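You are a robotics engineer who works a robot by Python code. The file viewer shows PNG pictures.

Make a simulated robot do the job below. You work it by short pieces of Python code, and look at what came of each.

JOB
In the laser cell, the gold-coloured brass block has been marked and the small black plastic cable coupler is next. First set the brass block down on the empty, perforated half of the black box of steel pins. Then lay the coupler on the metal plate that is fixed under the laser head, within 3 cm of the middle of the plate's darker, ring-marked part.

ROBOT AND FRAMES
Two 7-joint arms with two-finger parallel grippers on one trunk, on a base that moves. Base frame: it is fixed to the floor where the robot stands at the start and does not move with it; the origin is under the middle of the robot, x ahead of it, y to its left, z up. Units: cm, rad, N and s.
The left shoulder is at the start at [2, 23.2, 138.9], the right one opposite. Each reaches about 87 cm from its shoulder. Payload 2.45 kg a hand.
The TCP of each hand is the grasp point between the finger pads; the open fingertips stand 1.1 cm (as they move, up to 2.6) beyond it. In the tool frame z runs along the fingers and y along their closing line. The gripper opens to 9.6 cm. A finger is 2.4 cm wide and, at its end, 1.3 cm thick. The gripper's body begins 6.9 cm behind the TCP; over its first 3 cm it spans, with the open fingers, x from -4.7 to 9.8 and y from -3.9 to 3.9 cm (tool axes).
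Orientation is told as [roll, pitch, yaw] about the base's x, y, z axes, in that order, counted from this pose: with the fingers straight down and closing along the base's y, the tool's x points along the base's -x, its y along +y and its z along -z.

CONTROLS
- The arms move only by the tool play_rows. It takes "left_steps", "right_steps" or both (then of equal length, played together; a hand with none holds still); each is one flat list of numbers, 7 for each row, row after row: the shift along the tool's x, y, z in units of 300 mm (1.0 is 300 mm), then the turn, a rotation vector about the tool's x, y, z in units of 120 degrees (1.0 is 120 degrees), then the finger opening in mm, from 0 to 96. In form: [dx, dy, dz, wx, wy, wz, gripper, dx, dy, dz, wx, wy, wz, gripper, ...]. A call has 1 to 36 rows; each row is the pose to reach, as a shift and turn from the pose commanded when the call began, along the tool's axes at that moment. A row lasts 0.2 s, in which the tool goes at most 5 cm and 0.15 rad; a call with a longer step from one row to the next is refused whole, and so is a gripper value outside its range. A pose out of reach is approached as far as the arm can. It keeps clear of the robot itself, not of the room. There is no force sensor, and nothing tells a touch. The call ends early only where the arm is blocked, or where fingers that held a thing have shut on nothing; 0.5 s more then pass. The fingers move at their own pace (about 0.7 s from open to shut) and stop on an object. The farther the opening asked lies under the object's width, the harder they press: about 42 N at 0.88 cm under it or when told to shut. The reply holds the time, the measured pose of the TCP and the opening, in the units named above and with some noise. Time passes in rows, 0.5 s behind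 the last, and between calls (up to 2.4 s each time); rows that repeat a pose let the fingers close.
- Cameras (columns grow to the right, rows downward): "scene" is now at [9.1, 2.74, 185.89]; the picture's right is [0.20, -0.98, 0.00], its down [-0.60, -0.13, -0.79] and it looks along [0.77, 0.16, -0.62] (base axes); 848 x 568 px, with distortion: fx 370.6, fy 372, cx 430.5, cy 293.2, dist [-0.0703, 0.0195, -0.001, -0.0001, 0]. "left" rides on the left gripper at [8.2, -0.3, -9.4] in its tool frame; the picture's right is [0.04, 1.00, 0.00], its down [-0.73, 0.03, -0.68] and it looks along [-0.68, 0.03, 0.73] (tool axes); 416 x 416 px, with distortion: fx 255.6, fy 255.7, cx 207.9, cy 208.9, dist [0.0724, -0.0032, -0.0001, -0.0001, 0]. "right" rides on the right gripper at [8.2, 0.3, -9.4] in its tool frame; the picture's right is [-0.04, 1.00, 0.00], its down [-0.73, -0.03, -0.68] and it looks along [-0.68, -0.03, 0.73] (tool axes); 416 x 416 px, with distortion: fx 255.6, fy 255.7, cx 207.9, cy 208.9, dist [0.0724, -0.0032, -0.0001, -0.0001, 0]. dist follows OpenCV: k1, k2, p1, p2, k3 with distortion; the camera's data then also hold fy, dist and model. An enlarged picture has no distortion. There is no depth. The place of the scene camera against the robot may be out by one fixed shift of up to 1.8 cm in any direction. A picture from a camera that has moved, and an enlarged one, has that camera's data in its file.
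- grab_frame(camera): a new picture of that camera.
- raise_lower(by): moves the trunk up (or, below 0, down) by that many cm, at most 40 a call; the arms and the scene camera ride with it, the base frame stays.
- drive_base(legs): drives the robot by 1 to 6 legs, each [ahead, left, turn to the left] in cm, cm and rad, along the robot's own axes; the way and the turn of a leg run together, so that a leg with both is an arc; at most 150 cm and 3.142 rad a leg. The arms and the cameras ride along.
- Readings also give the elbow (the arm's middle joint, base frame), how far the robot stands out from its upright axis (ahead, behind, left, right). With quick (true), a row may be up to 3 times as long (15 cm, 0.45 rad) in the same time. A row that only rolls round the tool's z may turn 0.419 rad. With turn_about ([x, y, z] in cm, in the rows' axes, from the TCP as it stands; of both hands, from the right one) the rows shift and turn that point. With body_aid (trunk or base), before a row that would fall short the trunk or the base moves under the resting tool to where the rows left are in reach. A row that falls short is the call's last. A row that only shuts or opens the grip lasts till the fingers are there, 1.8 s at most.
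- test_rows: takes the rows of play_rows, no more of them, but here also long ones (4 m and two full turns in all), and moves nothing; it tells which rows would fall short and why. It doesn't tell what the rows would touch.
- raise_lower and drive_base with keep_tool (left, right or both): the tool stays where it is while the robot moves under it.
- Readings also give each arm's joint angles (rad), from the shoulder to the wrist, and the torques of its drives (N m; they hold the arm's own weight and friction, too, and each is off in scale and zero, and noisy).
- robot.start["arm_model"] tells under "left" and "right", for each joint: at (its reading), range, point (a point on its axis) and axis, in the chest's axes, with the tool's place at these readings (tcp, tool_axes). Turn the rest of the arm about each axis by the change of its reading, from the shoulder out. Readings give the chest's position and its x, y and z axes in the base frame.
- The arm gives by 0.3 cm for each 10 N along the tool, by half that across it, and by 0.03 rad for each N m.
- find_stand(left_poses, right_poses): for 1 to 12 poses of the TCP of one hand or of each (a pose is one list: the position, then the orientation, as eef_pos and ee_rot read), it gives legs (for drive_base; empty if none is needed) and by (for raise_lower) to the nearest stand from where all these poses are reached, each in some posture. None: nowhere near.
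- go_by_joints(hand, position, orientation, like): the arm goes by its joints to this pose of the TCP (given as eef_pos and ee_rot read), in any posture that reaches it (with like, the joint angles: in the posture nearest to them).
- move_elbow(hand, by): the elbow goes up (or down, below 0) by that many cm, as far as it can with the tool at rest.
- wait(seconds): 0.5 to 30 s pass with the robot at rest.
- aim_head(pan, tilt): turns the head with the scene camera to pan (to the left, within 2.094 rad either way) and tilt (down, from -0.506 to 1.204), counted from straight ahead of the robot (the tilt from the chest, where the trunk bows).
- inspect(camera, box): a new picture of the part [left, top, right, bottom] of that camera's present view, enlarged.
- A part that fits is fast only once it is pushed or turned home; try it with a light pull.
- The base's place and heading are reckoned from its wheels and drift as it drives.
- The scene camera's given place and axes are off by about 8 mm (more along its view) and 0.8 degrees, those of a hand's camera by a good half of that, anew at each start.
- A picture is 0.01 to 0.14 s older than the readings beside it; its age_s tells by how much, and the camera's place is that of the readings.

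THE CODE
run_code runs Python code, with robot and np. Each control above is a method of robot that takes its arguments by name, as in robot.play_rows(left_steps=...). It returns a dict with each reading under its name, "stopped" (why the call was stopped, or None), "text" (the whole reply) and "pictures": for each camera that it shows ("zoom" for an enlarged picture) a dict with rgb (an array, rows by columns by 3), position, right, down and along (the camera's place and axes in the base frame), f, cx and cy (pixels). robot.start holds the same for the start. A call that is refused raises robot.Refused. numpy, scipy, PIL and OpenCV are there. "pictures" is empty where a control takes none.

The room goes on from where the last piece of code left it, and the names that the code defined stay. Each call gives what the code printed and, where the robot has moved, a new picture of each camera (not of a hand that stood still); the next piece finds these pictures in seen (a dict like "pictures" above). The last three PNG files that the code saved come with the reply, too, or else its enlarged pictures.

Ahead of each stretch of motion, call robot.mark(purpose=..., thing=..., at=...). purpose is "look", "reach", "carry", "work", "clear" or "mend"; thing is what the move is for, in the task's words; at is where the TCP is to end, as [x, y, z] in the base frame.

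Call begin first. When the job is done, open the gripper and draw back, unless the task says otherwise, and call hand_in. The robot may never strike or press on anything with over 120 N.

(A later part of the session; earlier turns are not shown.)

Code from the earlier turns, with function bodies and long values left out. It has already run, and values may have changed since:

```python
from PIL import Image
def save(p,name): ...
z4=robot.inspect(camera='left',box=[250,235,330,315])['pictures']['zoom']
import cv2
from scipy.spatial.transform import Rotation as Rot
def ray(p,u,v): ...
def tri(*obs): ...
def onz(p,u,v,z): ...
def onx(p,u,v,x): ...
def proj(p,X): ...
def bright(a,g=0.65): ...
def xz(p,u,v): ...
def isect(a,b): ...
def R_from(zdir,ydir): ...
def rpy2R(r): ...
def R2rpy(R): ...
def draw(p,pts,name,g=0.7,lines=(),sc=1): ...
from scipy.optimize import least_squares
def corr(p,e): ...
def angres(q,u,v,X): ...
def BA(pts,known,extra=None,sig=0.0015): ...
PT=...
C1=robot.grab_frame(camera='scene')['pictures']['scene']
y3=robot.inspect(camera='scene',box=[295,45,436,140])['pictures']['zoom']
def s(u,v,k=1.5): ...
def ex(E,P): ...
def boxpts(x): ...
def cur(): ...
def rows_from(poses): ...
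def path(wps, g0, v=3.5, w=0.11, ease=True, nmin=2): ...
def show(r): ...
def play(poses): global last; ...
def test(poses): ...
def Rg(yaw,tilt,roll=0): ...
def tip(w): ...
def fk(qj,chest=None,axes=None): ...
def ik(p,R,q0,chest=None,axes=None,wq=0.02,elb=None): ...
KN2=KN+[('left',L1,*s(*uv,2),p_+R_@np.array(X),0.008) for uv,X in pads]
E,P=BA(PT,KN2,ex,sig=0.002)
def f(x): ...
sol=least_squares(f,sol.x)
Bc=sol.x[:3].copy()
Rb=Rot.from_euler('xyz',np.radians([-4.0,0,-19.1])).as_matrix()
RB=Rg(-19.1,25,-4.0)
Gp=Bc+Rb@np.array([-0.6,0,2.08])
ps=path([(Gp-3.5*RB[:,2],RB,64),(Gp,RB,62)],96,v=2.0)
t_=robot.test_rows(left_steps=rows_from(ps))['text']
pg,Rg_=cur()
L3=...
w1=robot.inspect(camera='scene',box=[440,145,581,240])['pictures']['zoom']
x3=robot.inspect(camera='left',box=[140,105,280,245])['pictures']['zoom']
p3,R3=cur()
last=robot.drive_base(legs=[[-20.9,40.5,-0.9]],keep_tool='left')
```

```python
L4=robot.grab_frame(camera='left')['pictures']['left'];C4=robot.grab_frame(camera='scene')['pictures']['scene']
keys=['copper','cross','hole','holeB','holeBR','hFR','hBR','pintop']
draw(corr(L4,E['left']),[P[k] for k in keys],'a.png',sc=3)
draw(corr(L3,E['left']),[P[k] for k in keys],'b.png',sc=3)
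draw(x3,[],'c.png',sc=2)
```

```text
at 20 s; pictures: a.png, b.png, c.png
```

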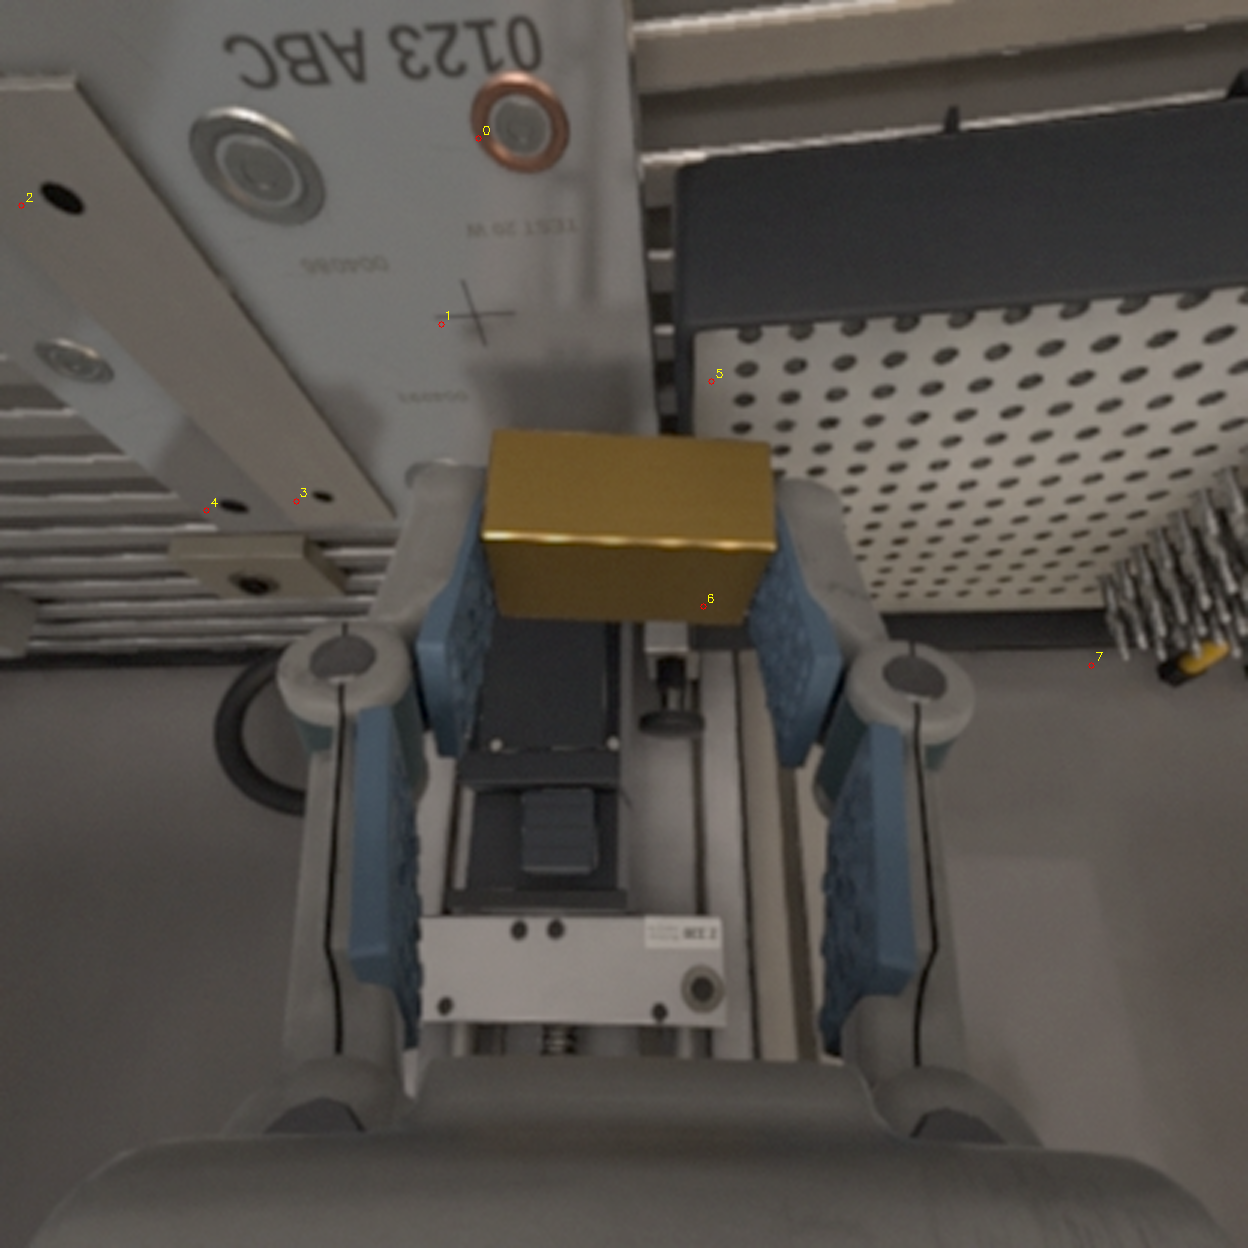

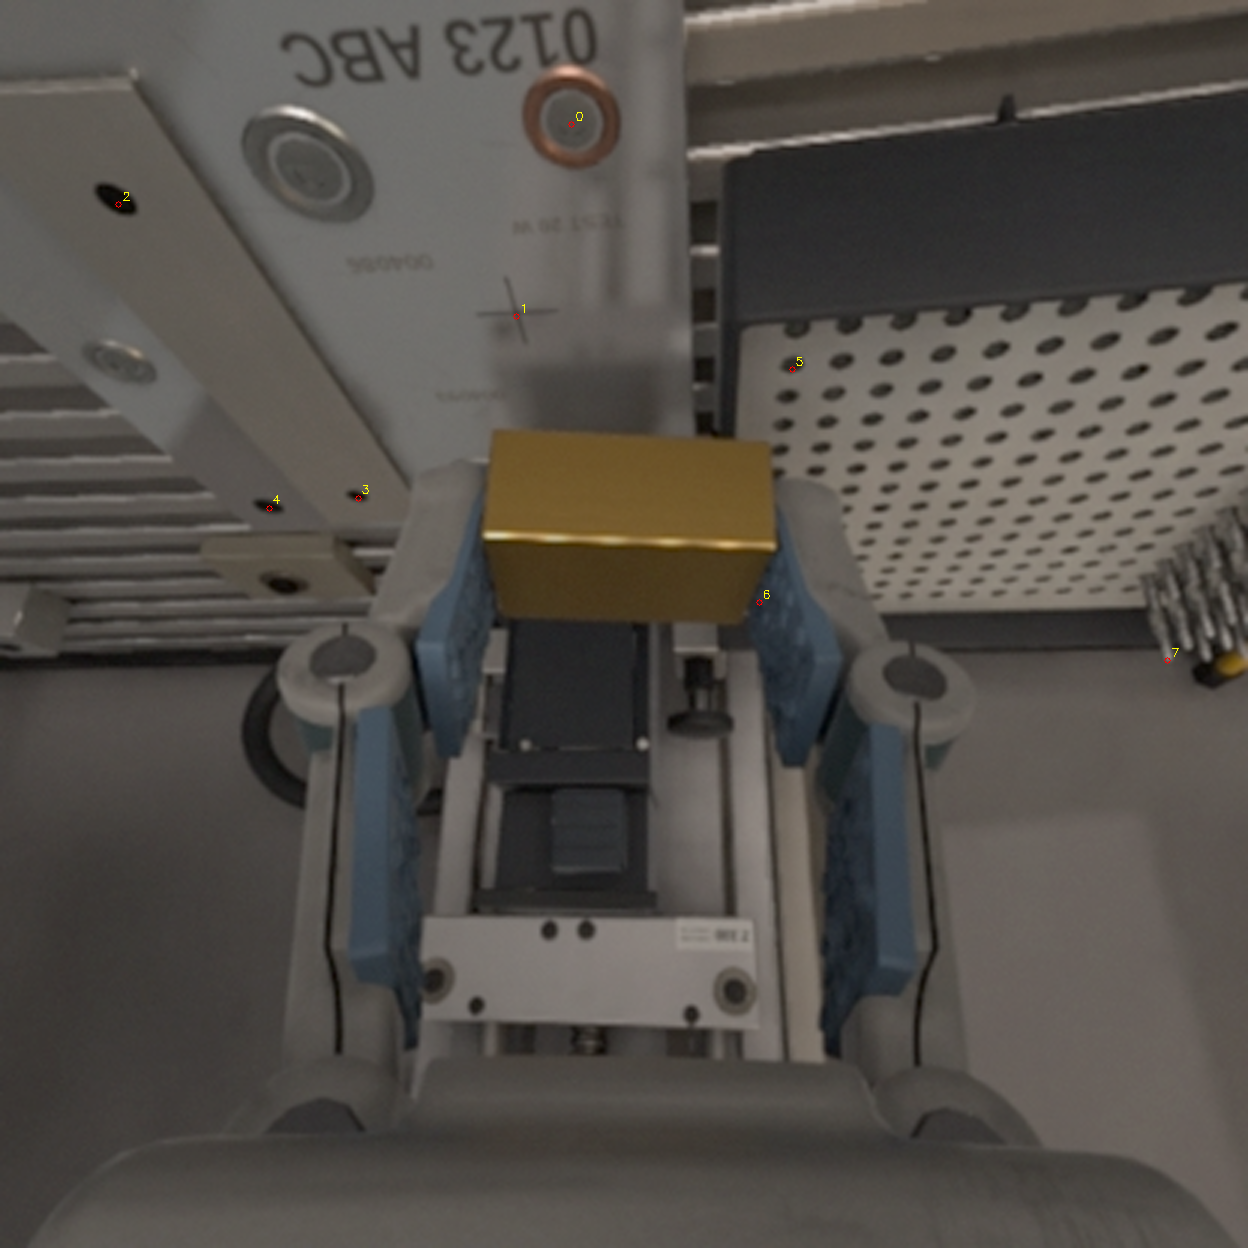

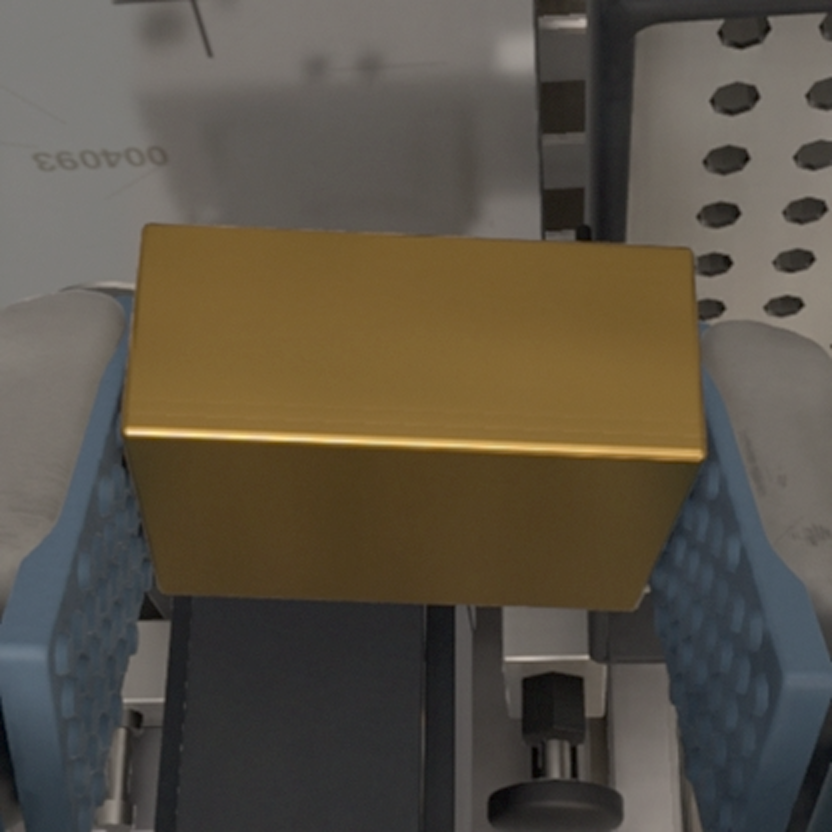

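```python
o3=dict(copper=(571.5,117),cross=(516,312),hole=(115,198),holeB=(357,495),holeBR=(268,506),hFR=(791,365),pintop=(1168,657))
o4=dict(copper=(520,122),cross=(475,315),hole=(62,198),holeB=(322,496),holeBR=(233,506),hFR=(746,368.5),pintop=(1127,658))
for k in o3: PT[k].append(('left',L3,*s(*o3[k],3)))
E,P=BA(PT,KN2,ex,sig=0.002)
q4=corr(L4,E['left'])
def W(X,x): return Rot.from_euler('z',x[2]).as_matrix()@(np.array(X,float)-[70,25,0])+[70+x[0],25+x[1],x[3]]
so=least_squares(lambda x:np.concatenate([proj(q4,W(P[k],x))-s(*o4[k],3) for k in o4]+[[x[3]*3]]),np.zeros(4));print(so.x*[1,1,100,1],np.abs(so.fun).max());WX=so.x
qx=corr(x3,E['left'])
ob=dict(bFR=(145,224),bFL=(694,248),tFR=(124,433),tFL=(706,458),tBR=(160,594),tBL=(637,611))
s3=least_squares(lambda x:np.concatenate([proj(qx,boxpts(np.r_[x,2.93,4.45,2.0])[k])-s(*ob[k],2) for k in ob]),np.r_[p3+[.5,0,-2],0,0,-12]);print(s3.x[:3]-p3,s3.x[3:],np.abs(s3.fun).max())
```

```text
scene [-0.   -0.24  0.3   0.03  0.61 -0.94  1.59  0.81 -0.18]
left [-0.16 -0.3   0.5   0.19  0.59 -0.52]
right [-0.26  0.23  0.31 -0.15 -0.34  0.35]
plFRb [64.15  6.98 91.9 ] [0.4, 0.5, 0.6]
plFLt [64.84 25.09 94.25] [1.6, 0.3, 1.0, 0.7]
plFLb [64.98 25.26 91.91] [0.3, 0.4]
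copper [67.74 22.73 94.32] [0.3, 0.8, 0.3, 2.0, 2.0]
hole [68.06 12.62 94.71] [0.6, 0.7, 0.7, 0.9, 1.2]
stripFL [66.12 14.63 94.58] [0.1, 1.9, 0.9, 0.6]
scrF [65.97 40.27 92.03] [1.0, 0.1, 1.7]
scrN [61.34 43.62 92.06] [0.6, 0.6, 0.6]
cpl [77.04 70.11 92.87] [0.7, 1.1, 0.9]
hFR [73.36 27.24 96.01] [1.0, 0.6, 0.4]
hBR [87.58 26.63 96.11] [0.2, 0.3]
hFL [74.55 53.62 96.04] [0.3, 0.7]
hBL [89.   52.98 95.94] [0.1, 0.3]
rimBL [91.09 54.45 97.4 ] [0.2, 0.4]
rimFL [71.81 55.44 97.28] [0.3, 0.7]
rimBR [89.41 25.02 97.65] [0.3, 0.4]
pintop [87.28 41.06 99.24] [0.5, 0.5, 0.3]
cross [72.41 20.2  94.34] [1.1, 0.3, 0.5, 1.2]
holeB [79.96 12.02 94.6 ] [0.6, 0.4, 0.6]
holeBR [80.78  7.99 94.3 ] [0.1, 0.2, 0.2]
holeFR [65.97  8.68 94.34] [0.0, 0.1, 0.1]
bFR [68.2  14.14 94.67] [0.0, 0.3, 0.5]
bFL [69.62 18.28 94.35] [0.3, 1.1, 0.5]
tFR [68.24 14.29 96.62] [0.1, 0.4, 0.5]
tFL [69.58 18.44 96.37] [0.1, 0.6, 0.5]
tBR [70.93 13.33 96.68] [0.1, 0.6, 0.3]
tBL [72.42 17.47 96.3 ] [0.2, 0.4, 0.3]
[-0.07  0.9   1.06 -0.09] 0.5227952660579831
[ 0.62 -0.07 -2.03] [  0.05  -1.38 -11.35] 1.5969926334014701
at 20 s; pictures: none, as the robot has not moved
```

```python
RP=Rg(-11,24.3,0)
tg=W([80.0,33.3,96.07],WX)+[-0.6,0.1,3.03];print(tg)
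ps=path([(tg+[-1.5,-1.0,4.5],RP,30),(tg+[0,0,1.2],RP,30)],30,v=2.8)+[(tg+[0,0,0.5],RP,30),(tg+[0,0,0.1],RP,30)]
t_=robot.test_rows(left_steps=rows_from(ps))['text'];print(t_)
if t_.startswith('every'):
    robot.mark(purpose='carry',thing='brass block',at=[float(v) for v in tg])
    play(ps)
    L5=robot.grab_frame(camera='left')['pictures']['left'];p5,R5=cur()
    x5=robot.inspect(camera='left',box=[140,105,280,245])['pictures']['zoom']
    draw(corr(L5,E['left']),[W(P[k],WX) for k in keys],'a.png',sc=3);draw(x5,[],'b.png',sc=2)
```

```text
[79.24 34.41 99.01]
every row is in reach
stopped None
t 22.5
left_eef_pos [79.35, 34.3, 99.12]
left_ee_rot [-0.001, -0.425, -0.195]
left_grip_width 4.51
left_joint angles [0.826, 0.846, -0.81, 0.997, 0.805, -1.115, 0.756]
left_joint torques [16.46, 7.78, 5.94, 4.55, -0.59, 0.47, 0.14]
left_elbow [48.26, 58.38, 123.7]
right_eef_pos [17.43, 19.31, 99.79]
robot x, y, heading [-2.03, 43.9, -0.876]
chest position [-1.37, 43.73, 138.6]
at 23 s; pictures: scene, left, a.png, b.png
```

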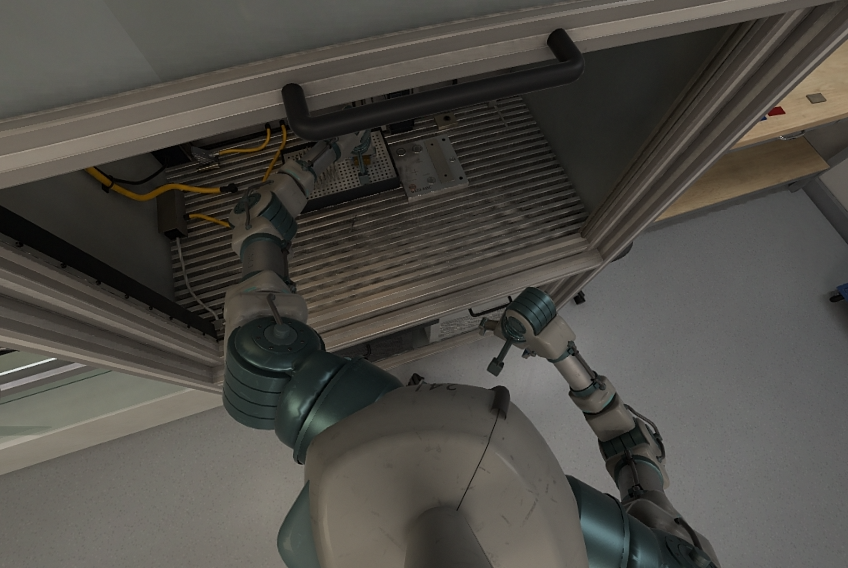

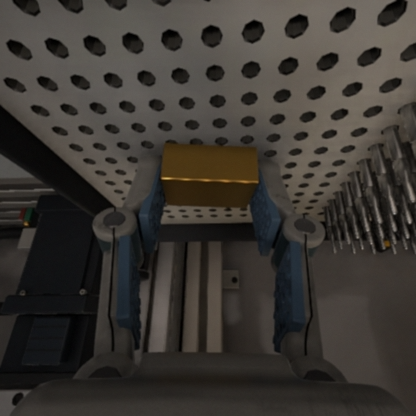

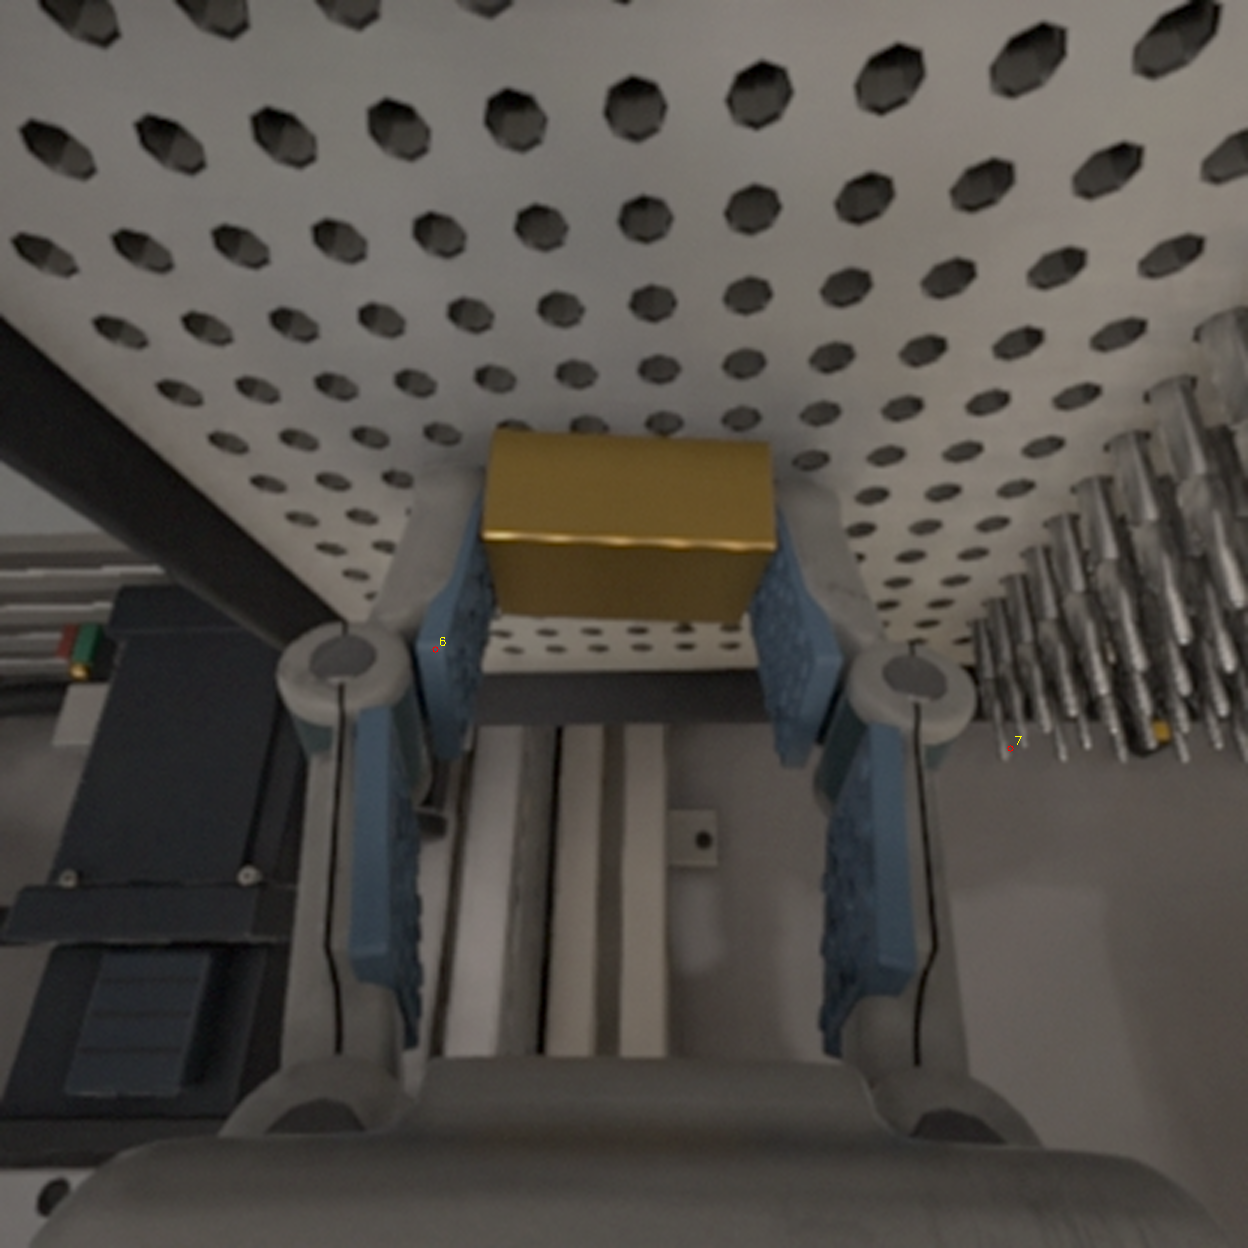

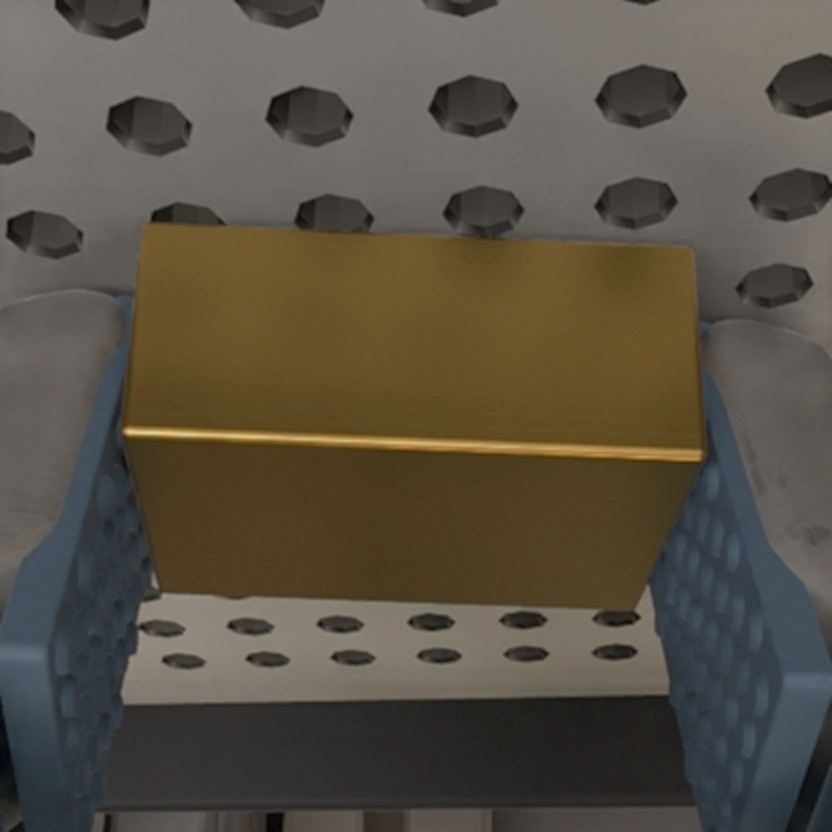

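```python
q5=corr(x5,E['left']);c=q5['position']
def zfor(q,a,b,L,k=2):
    d=np.linalg.norm(onz(q,*s(*a,k),96)-onz(q,*s(*b,k),96));c=q['position'];return c[2]-(c[2]-96)*L/d
print('sheet',zfor(q5,(45,234),(793,194),6.0),zfor(q5,(149,125),(641,96),3.6),zfor(corr(L5,E['left']),(120,332),(1171,256),13.2,3))
print('block bottom',zfor(q5,(143,224),(696,248),4.5),zfor(q5,(143,224),(696,248),4.45))
```

```text
sheet 96.0836446026573 96.0817176295104 96.08632103908562
block bottom 96.10082035412657 96.18657875254966
at 23 s; pictures: none, as the robot has not moved
```

```python
v1=robot.inspect(camera='scene',box=[0,120,300,320])['pictures']['zoom']
v2=robot.inspect(camera='scene',box=[0,220,300,420])['pictures']['zoom']
draw(v1,[],'a.png',g=0.6,sc=1.5);draw(v2,[],'b.png',g=0.6,sc=1.5)
Image.fromarray(cv2.resize(bright(C1['rgb'],0.6)[0:220,120:460],None,fx=4,fy=4,interpolation=cv2.INTER_CUBIC)).save('c.png')
```

```text
at 23 s; pictures: a.png, b.png, c.png
```

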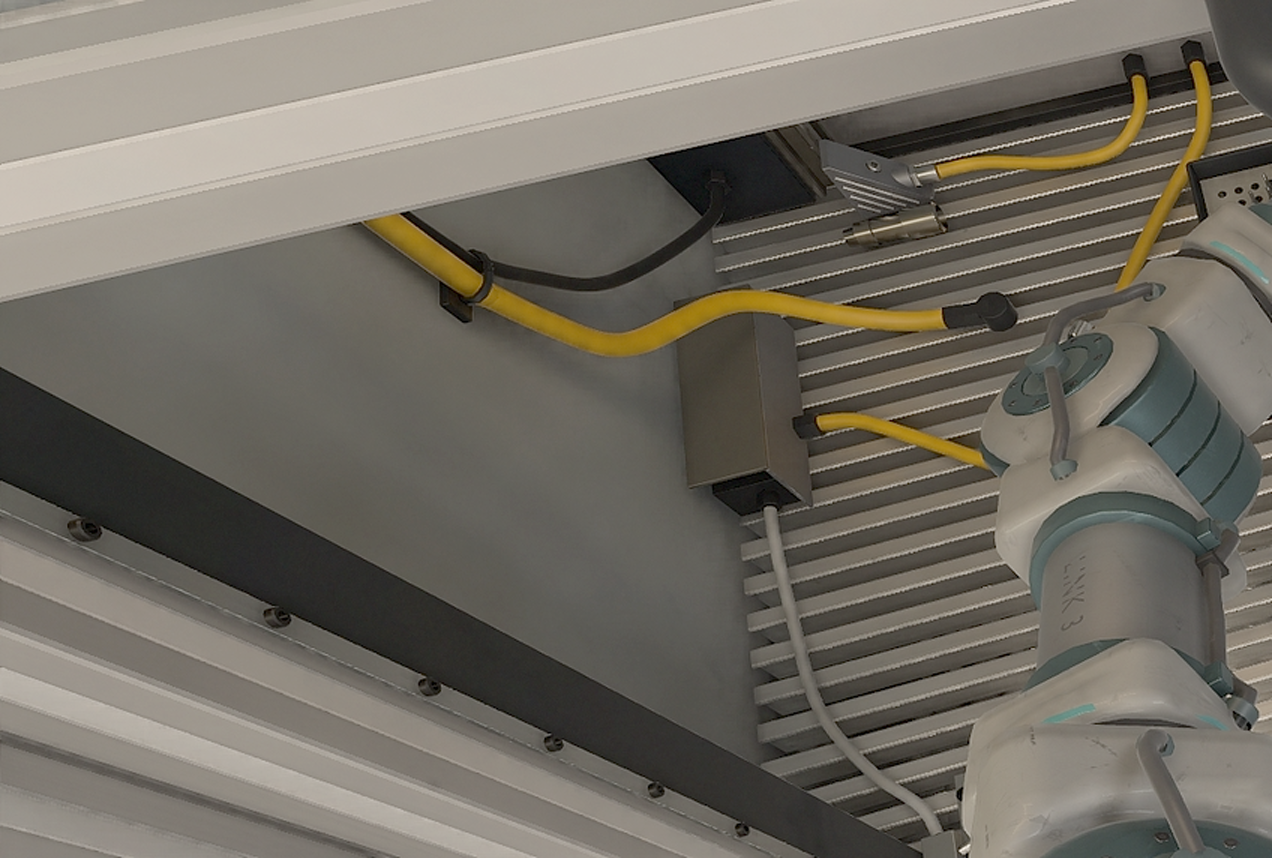

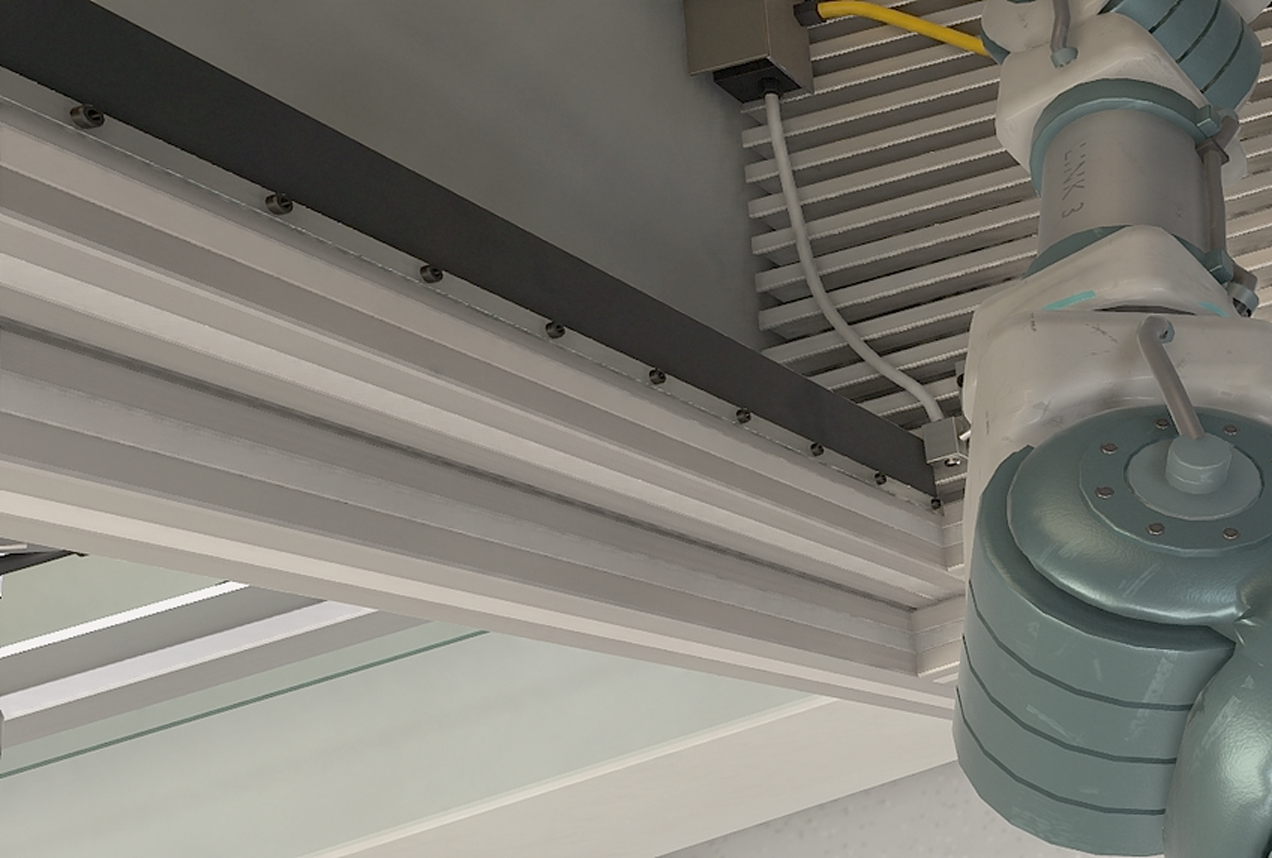

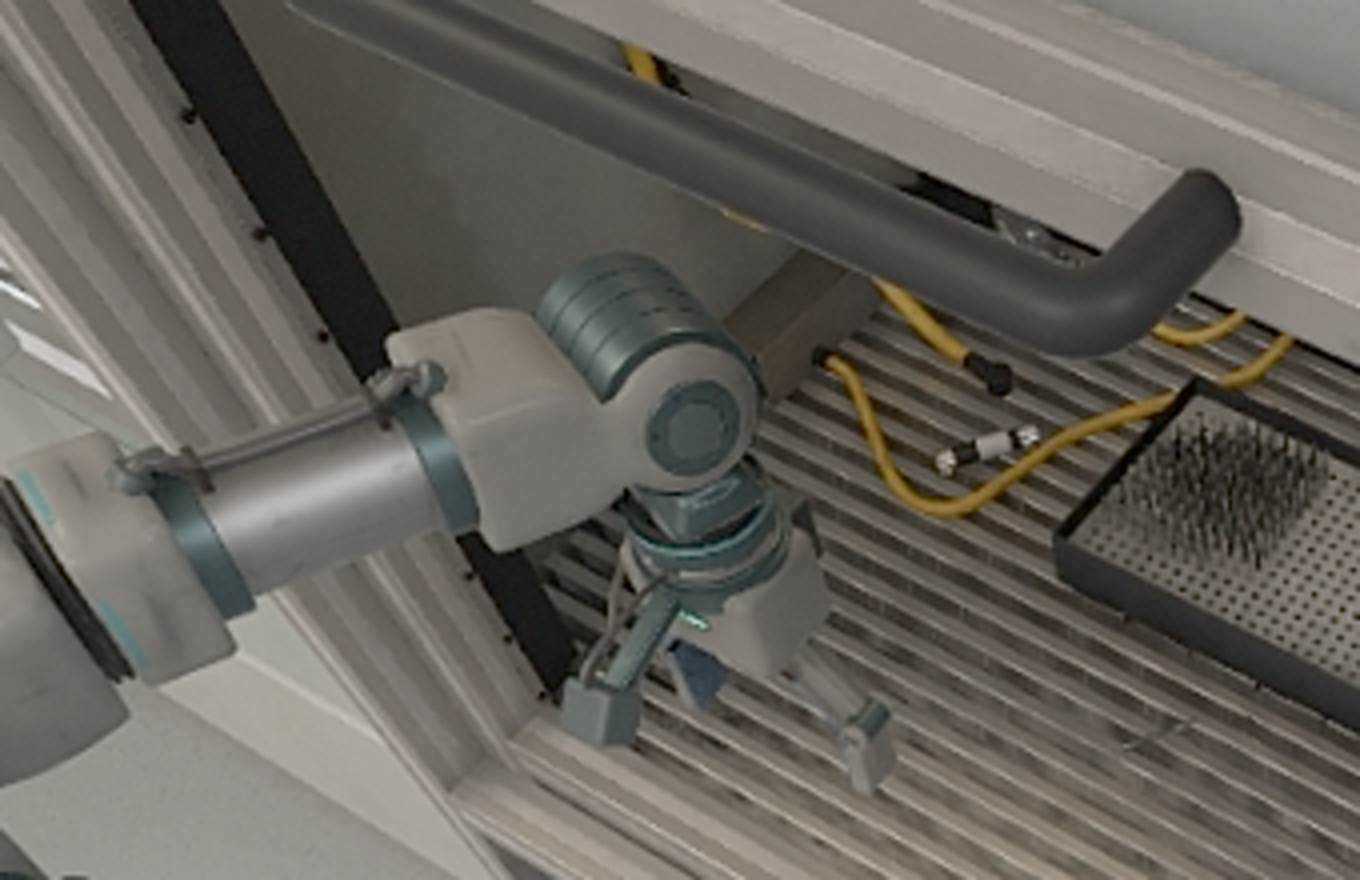

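```python
es=E['scene'].copy();es2=es.copy();es2[6:9]=Rot.from_euler('z',-0.876).apply(es[6:9])
qv1=corr(v1,es2);qv2=corr(v2,es2);qy3=corr(y3,es);qC1=corr(C1,es)
print('rimBL check',onz(qv1,*s(1187,163),97.3),W(P['rimBL'],WX))
print('post new',[onz(qv2,*s(*uv),92) for uv in [(917,677),(914,610),(945,570),(935,497),(925,442)]])
print('post old',[W(onz(qC1,120+u/4,v/4,92),WX) for u,v in [(452,797),(487,755),(510,742),(552,708),(575,652)]])
print('wall',[onz(qv1,*s(*uv),92) for uv in [(757,730),(742,545),(715,260)]])
print('junction box',onz(qv1,*s(812,503),92),onz(qv1,*s(768,470),98))
zc=92.7
for nm,q,a,b in [('scene',qy3,s(551,640),s(762,584)),('left',corr(z4,E['left']),(240,147),(92,223))]:
    A=W(onz(q,*a,zc),WX);B_=W(onz(q,*b,zc),WX);print(nm,A,B_,(A+B_)/2,np.linalg.norm(A-B_),np.degrees(np.arctan2(*(B_-A)[[1,0]])))
cab=[W(onz(qy3,*s(*uv),92.4),WX) for uv in [(340,430),(400,560),(450,675),(500,725),(570,742),(640,720),(720,665),(790,605),(870,565),(1050,505)]];print(np.array(cab))
def sim(poses,verbose=True):
    q=np.array(last['left_joint angles']);off=cur()[0]-fk(q)[0]
    for i,(p,R,g) in enumerate(poses):
        q,err=ik(p-off,R,q);pts=fk(q)[2]
        if verbose:print(i,p,'q',q,'elb',pts[3],'wr',pts[5],round(err,2))
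Cc=np.array([79.9,68.4,92.7]);RC=Rg(-40,22,0)
preC=Cc-9.5*RC[:,2]
ps=path([([77.8,35,105],RP,62),([76.5,51,107.5],Rg(-25,23),50),([76.5,68,105],RC,40),(preC,RC,36)],62,v=3.6)
sim(ps+[(Cc-2*RC[:,2],RC,36)]);test(ps+[(Cc-2*RC[:,2],RC,36)])
```

```text
rimBL check [91.39 54.37 97.3 ] [90.71 55.57 97.3 ]
post new [array([33.47, 85.13, 92.  ]), array([37.54, 84.7 , 92.  ]), array([39.35, 82.57, 92.  ]), array([44.17, 82.42, 92.  ]), array([47.98, 82.45, 92.  ])]
post old [array([33.33, 84.23, 91.91]), array([37.42, 84.42, 91.91]), array([39.15, 83.69, 91.91]), array([43.07, 82.95, 91.91]), array([47.96, 84.82, 91.91])]
wall [array([60.29, 91.25, 92.  ]), array([74.53, 90.64, 92.  ]), array([99.65, 89.82, 92.  ])]
junction box [76.24 85.77 92.  ] [74.93 85.15 98.  ]
scene [76.78 71.29 92.61] [83.09 66.1  92.61] [79.94 68.7  92.61] 8.178340379553143 -39.42442547142612
left [76.67 71.14 92.61] [83.03 65.99 92.61] [79.85 68.56 92.61] 8.181954842305128 -39.02955166419639
[[81.7  84.39 92.31]
 [77.41 78.59 92.31]
 [73.7  73.75 92.31]
 [72.65 70.81 92.31]
 [73.29 68.16 92.31]
 [75.47 66.55 92.31]
 [79.2  65.48 92.31]
 [83.01 64.85 92.31]
 [86.24 63.34 92.31]
 [92.33 59.09 92.31]]
0 [ 78.86  34.36 101.08] q [ 0.83  0.88 -0.8   1.07  0.81 -1.17  0.78] elb [ 48.42  59.   124.35] wr [ 70.02  35.99 120.26] 0.0
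1 [ 78.28  34.6  103.38] q [ 0.83  0.92 -0.79  1.16  0.83 -1.23  0.81] elb [ 48.68  60.19 125.14] wr [ 69.45  36.2  122.57] 0.0
2 [ 77.8   35.01 105.01] q [ 0.83  0.96 -0.78  1.22  0.84 -1.27  0.83] elb [ 48.83  61.2  125.75] wr [ 68.97  36.6  124.2 ] 0.0
3 [ 77.44  36.23 105.77] q [ 0.81  1.01 -0.77  1.27  0.88 -1.26  0.79] elb [ 48.8   62.9  126.33] wr [ 68.76  38.15 124.99] 0.0
4 [ 77.1   38.85 106.45] q [ 0.76  1.09 -0.76  1.35  0.95 -1.24  0.75] elb [ 48.55  65.78 127.39] wr [ 68.59  41.11 125.71] 0.0
5 [ 76.8   42.54 107.  ] q [ 0.68  1.21 -0.74  1.41  1.04 -1.18  0.69] elb [ 47.97  69.31 129.19] wr [ 68.49  45.16 126.29] 0.0
6 [ 76.59  46.72 107.36] q [ 0.6   1.34 -0.73  1.46  1.16 -1.09  0.61] elb [ 47.12  72.72 131.75] wr [ 68.51  49.7  126.69] 0.0
7 [ 76.5   50.63 107.5 ] q [ 0.52  1.45 -0.75  1.48  1.29 -0.97  0.51] elb [ 46.23  75.21 134.51] wr [ 68.67  53.97 126.87] 0.0
8 [ 76.5   54.15 107.42] q [ 0.47  1.55 -0.8   1.47  1.43 -0.87  0.37] elb [ 45.45  76.79 136.96] wr [ 68.92  57.83 126.82] 0.0
9 [ 76.5   57.77 107.14] q [ 0.43  1.62 -0.86  1.44  1.6  -0.76  0.2 ] elb [ 44.73  77.85 139.1 ] wr [ 69.17  61.77 126.57] 0.0
10 [ 76.5   61.21 106.69] q [ 0.42  1.68 -0.94  1.4   1.78 -0.69 -0.  ] elb [ 44.18  78.5  140.51] wr [ 69.43  65.51 126.15] 0.0
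11 [ 76.5   64.24 106.12] q [ 0.44  1.7  -1.03  1.35  1.95 -0.65 -0.22] elb [ 43.81  78.9  141.13] wr [ 69.69  68.8  125.59] 0.0
12 [ 76.5   66.7  105.46] q [ 0.45  1.71 -1.1   1.29  2.09 -0.64 -0.41] elb [ 43.63  79.11 141.18] wr [ 69.94  71.5  124.96] 0.0
13 [ 76.53  68.53 104.68] q [ 0.47  1.7  -1.16  1.24  2.2  -0.64 -0.55] elb [ 43.62  79.16 140.87] wr [ 70.12  73.47 124.19] 0.0
14 [ 76.85  69.8  103.05] q [ 0.47  1.67 -1.19  1.17  2.27 -0.63 -0.64] elb [ 43.95  78.84 139.73] wr [ 70.44  74.74 122.57] 0.0
15 [ 77.17  70.69 101.51] q [ 0.46  1.63 -1.22  1.11  2.33 -0.63 -0.71] elb [ 44.3   78.41 138.49] wr [ 70.77  75.63 121.02] 0.0
16 [79.33 68.88 94.55] q [ 0.5   1.38 -1.2   0.8   2.3  -0.67 -0.8 ] elb [ 46.01  74.4  131.06] wr [ 72.92  73.82 114.07] 0.0
every row is in reach
at 23 s; pictures: scene
```

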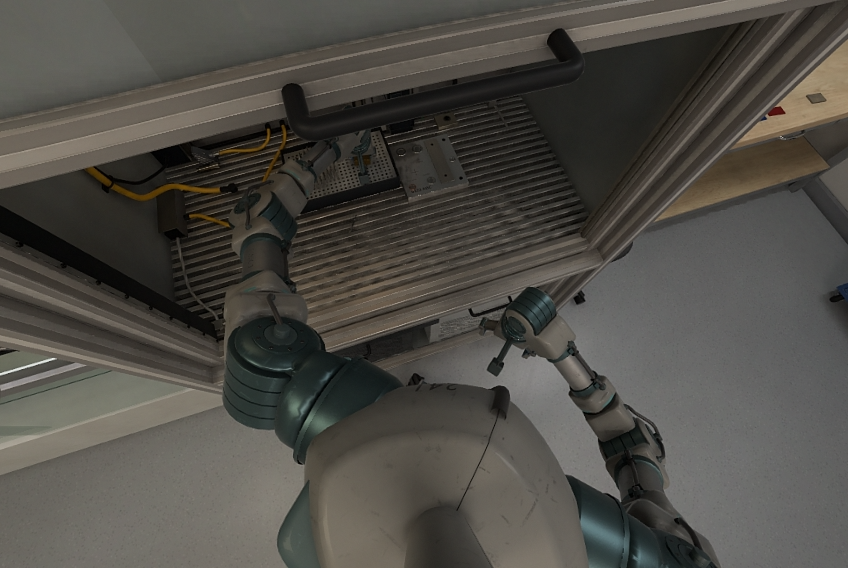

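```python
up=np.array([76.5,35.5,106.0])
qn=np.array(last['left_joint angles']);off=cur()[0]-fk(qn)[0];print(off)
qu,_=ik(up-off,RP,qn);print(qu)
Cc=np.array([79.9,68.6,92.65]);RC=Rg(-39.2,22,0);preC=Cc-10*RC[:,2]
for e in (117,118,120):
    qq,err=ik(preC-off,RC,np.array([0.3,1.0,0.0,1.1,1.4,-1.2,-0.3]),elb=e);print(e,qq,err)
    for u in np.linspace(0,1,7):
        a,B,pts=fk(qu+(qq-qu)*u);print('   ',a+off,B[:,2],'elbow',pts[3],'wrist',pts[5])
```

```text
[ 0.48  0.03 -0.36]
[ 0.81  1.   -0.78  1.31  0.85 -1.3   0.88]
117 [ 0.03  0.82  0.86  1.12  0.74 -1.51 -0.73] 5.332395885556343e-05
    [ 76.5  35.5 106. ] [ 0.4  -0.08 -0.91] elbow [ 48.78  62.68 126.18] wrist [ 67.67  37.09 125.19]
    [ 77.88  37.78 106.67] [ 0.38 -0.13 -0.92] elbow [ 47.82  63.44 124.29] wrist [ 69.64  40.34 126.  ]
    [ 79.18  41.74 106.66] [ 0.35 -0.16 -0.92] elbow [ 46.63  64.58 122.46] wrist [ 71.52  45.08 126.09]
    [ 80.07  47.27 105.99] [ 0.32 -0.19 -0.93] elbow [ 45.18  66.09 120.76] wrist [ 72.93  51.23 125.49]
    [ 80.21  54.18 104.8 ] [ 0.3  -0.22 -0.93] elbow [ 43.47  67.93 119.23] wrist [ 73.47  58.59 124.34]
    [ 79.26  62.19 103.34] [ 0.29 -0.23 -0.93] elbow [ 41.47  70.06 117.97] wrist [ 72.76  66.91 122.88]
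    [ 77.    70.97 101.92] [ 0.29 -0.24 -0.93] elbow [ 39.18  72.41 117.03] wrist [ 70.52  75.83 121.44]
118 [-0.05  0.86  0.81  1.12  0.85 -1.46 -0.68] 2.921229495296878e-05
    [ 76.5  35.5 106. ] [ 0.4  -0.08 -0.91] elbow [ 48.78  62.68 126.18] wrist [ 67.67  37.09 125.19]
    [ 77.53  38.14 105.88] [ 0.36 -0.12 -0.92] elbow [ 47.73  63.76 124.24] wrist [ 69.57  40.64 125.33]
    [ 78.54  42.25 105.34] [ 0.33 -0.16 -0.93] elbow [ 46.45  65.22 122.44] wrist [ 71.34  45.54 124.95]
    [ 79.26  47.77 104.47] [ 0.3  -0.19 -0.94] elbow [ 44.93  67.02 120.86] wrist [ 72.64  51.71 124.15]
    [ 79.41  54.55 103.44] [ 0.28 -0.22 -0.94] elbow [ 43.18  69.14 119.54] wrist [ 73.13  58.99 123.12]
    [ 78.72  62.37 102.49] [ 0.28 -0.23 -0.93] elbow [ 41.17  71.51 118.57] wrist [ 72.5   67.14 122.11]
    [ 77.    70.97 101.92] [ 0.29 -0.24 -0.93] elbow [ 38.92  74.07 118.02] wrist [ 70.52  75.83 121.44]
120 [-0.17  0.94  0.72  1.12  1.01 -1.37 -0.61] 1.9013883804214705e-05
    [ 76.5  35.5 106. ] [ 0.4  -0.08 -0.91] elbow [ 48.78  62.68 126.18] wrist [ 67.67  37.09 125.19]
    [ 77.02  38.77 104.69] [ 0.34 -0.12 -0.93] elbow [ 47.59  64.3  124.2 ] wrist [ 69.47  41.2  124.3 ]
    [ 77.61  43.24 103.4 ] [ 0.29 -0.16 -0.94] elbow [ 46.18  66.27 122.51] wrist [ 71.07  46.44 123.24]
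    [ 78.07  48.83 102.27] [ 0.26 -0.19 -0.95] elbow [ 44.57  68.53 121.19] wrist [ 72.18  52.73 122.17]
    [ 78.22  55.45 101.49] [ 0.25 -0.22 -0.94] elbow [ 42.77  71.04 120.3 ] wrist [ 72.57  59.89 121.34]
    [ 77.9   62.9  101.29] [ 0.26 -0.23 -0.94] elbow [ 40.82  73.72 119.89] wrist [ 72.05  67.7  121.01]
    [ 77.    70.97 101.92] [ 0.29 -0.24 -0.93] elbow [ 38.73  76.48 120.01] wrist [ 70.52  75.83 121.44]
at 23 s; pictures: none, as the robot has not moved
```

```python
up=np.array([73.0,36.0,104.5])
qu,_=ik(up-off,RP,qn);print(qu)
qq,err=ik(preC-off,RC,np.array([0.2,0.78,0.95,1.12,0.5,-1.6,-0.85]));print(qq,err)
for u in np.linspace(0,1,9):
    a,B,pts=fk(qu+(qq-qu)*u);print('   ',a+off,B[:,2],'elbow',pts[3],'wrist',pts[5])
```

```text
[ 0.72  1.05 -0.78  1.47  0.84 -1.29  1.  ]
[ 0.18  0.74  0.99  1.12  0.52 -1.6  -0.85] 1.4315530448588104e-06
    [ 73.   36.  104.5] [ 0.4  -0.08 -0.91] elbow [ 48.18  65.02 125.93] wrist [ 64.17  37.59 123.69]
    [ 75.67  36.73 107.31] [ 0.42 -0.12 -0.9 ] elbow [ 47.71  64.81 124.73] wrist [ 66.42  39.1  126.22]
    [ 78.09  38.91 109.37] [ 0.43 -0.14 -0.89] elbow [ 47.11  64.81 123.49] wrist [ 68.63  41.82 128.1 ]
    [ 80.09  42.41 110.49] [ 0.43 -0.16 -0.89] elbow [ 46.37  65.03 122.21] wrist [ 70.65  45.66 129.17]
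    [ 81.48  47.01 110.58] [ 0.42 -0.17 -0.89] elbow [ 45.47  65.44 120.9 ] wrist [ 72.28  50.49 129.34]
    [ 82.03  52.47 109.64] [ 0.4  -0.18 -0.9 ] elbow [ 44.41  66.03 119.57] wrist [ 73.29  56.15 128.57]
    [ 81.55  58.48 107.76] [ 0.37 -0.19 -0.91] elbow [ 43.15  66.8  118.24] wrist [ 73.46  62.42 126.92]
    [ 79.89  64.75 105.11] [ 0.33 -0.21 -0.92] elbow [ 41.7   67.71 116.94] wrist [ 72.59  69.06 124.48]
    [ 77.    70.97 101.92] [ 0.29 -0.24 -0.93] elbow [ 40.03  68.73 115.68] wrist [ 70.52  75.83 121.44]
at 23 s; pictures: none, as the robot has not moved
```

```python
up=np.array([74.0,35.8,105.0])
robot.mark(purpose='clear',thing='brass block',at=[float(v) for v in up])
last=robot.play_rows(left_steps=[0,0,0,0,0,0,62])
p_,R_=cur();print(last['left_grip_width'],last['stopped'])
play(path([(p_+[-0.8,0.15,3.3],RP,62),(up,RP,40)],62,v=2.6))
L6=robot.grab_frame(camera='left')['pictures']['left']
qu=np.array(last['left_joint angles']);off=cur()[0]-fk(qu)[0]
qq,err=ik(preC-off,RC,np.array([0.06,0.8,0.88,1.12,0.69,-1.53,-0.76]));print(qq,err)
tr=[fk(qu+(qq-qu)*u) for u in np.linspace(0,1,9)]
for a,B,pts in tr:print(a+off,pts[3])
if all((a+off)[2]>104 for a,B,pts in tr if a[1]<58) and not last['stopped']:
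    robot.mark(purpose='reach',thing='cable coupler',at=[79.3,69.1,94.8])
    last=robot.go_by_joints(hand='left',position=[float(v) for v in preC],orientation=[float(v) for v in R2rpy(RC)],like=[float(v) for v in qq]);show(last)
    L7=robot.grab_frame(camera='left')['pictures']['left']
    x7=robot.inspect(camera='left',box=[130,50,290,210])['pictures']['zoom']
    draw(L6,[],'a.png',sc=2);draw(corr(L7,E['left']),[Cc]+cab,'b.png',sc=2.5);draw(x7,[],'c.png',sc=2)
```

```text
6.24 None
stopped None
t 24.7
left_eef_pos [74.01, 35.62, 104.87]
left_ee_rot [0.0, -0.425, -0.183]
left_grip_width 4.0
left_joint angles [0.754, 1.038, -0.803, 1.422, 0.838, -1.288, 0.979]
left_joint torques [15.49, 9.12, 7.8, 3.13, -0.65, 0.3, 0.05]
left_elbow [48.56, 64.35, 126.23]
right_eef_pos [17.44, 19.28, 99.77]
robot x, y, heading [-2.03, 43.91, -0.876]
chest position [-1.41, 43.74, 138.63]
[ 0.06  0.8   0.89  1.12  0.69 -1.53 -0.76] 1.4438321719441473e-07
[ 74.01  35.62 104.87] [ 48.38  64.28 126.11]
[ 75.87  36.84 106.38] [ 47.77  64.5  124.82]
[ 77.61  39.2  107.35] [ 47.03  64.95 123.52]
[ 79.1   42.63 107.71] [ 46.16  65.6  122.23]
[ 80.16  47.01 107.45] [ 45.14  66.46 120.97]
[ 80.62  52.22 106.63] [ 43.96  67.52 119.77]
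[ 80.32  58.07 105.34] [ 42.6   68.75 118.65]
[ 79.14  64.39 103.71] [ 41.07  70.14 117.63]
[ 77.    70.97 101.92] [ 39.35  71.65 116.75]
stopped None
t 28.4
left_eef_pos [76.98, 70.95, 101.87]
left_ee_rot [-0.004, -0.379, -0.678]
left_grip_width 4.0
left_joint angles [0.058, 0.806, 0.876, 1.119, 0.703, -1.522, -0.74]
left_joint torques [6.72, 20.12, 2.88, 7.29, -0.01, 0.45, 0.09]
left_elbow [39.55, 71.81, 116.84]
right_eef_pos [17.42, 19.31, 99.79]
robot x, y, heading [-2.03, 43.91, -0.876]
chest position [-1.47, 43.95, 138.67]
at 28 s; pictures: scene, left, a.png, b.png, c.png
```

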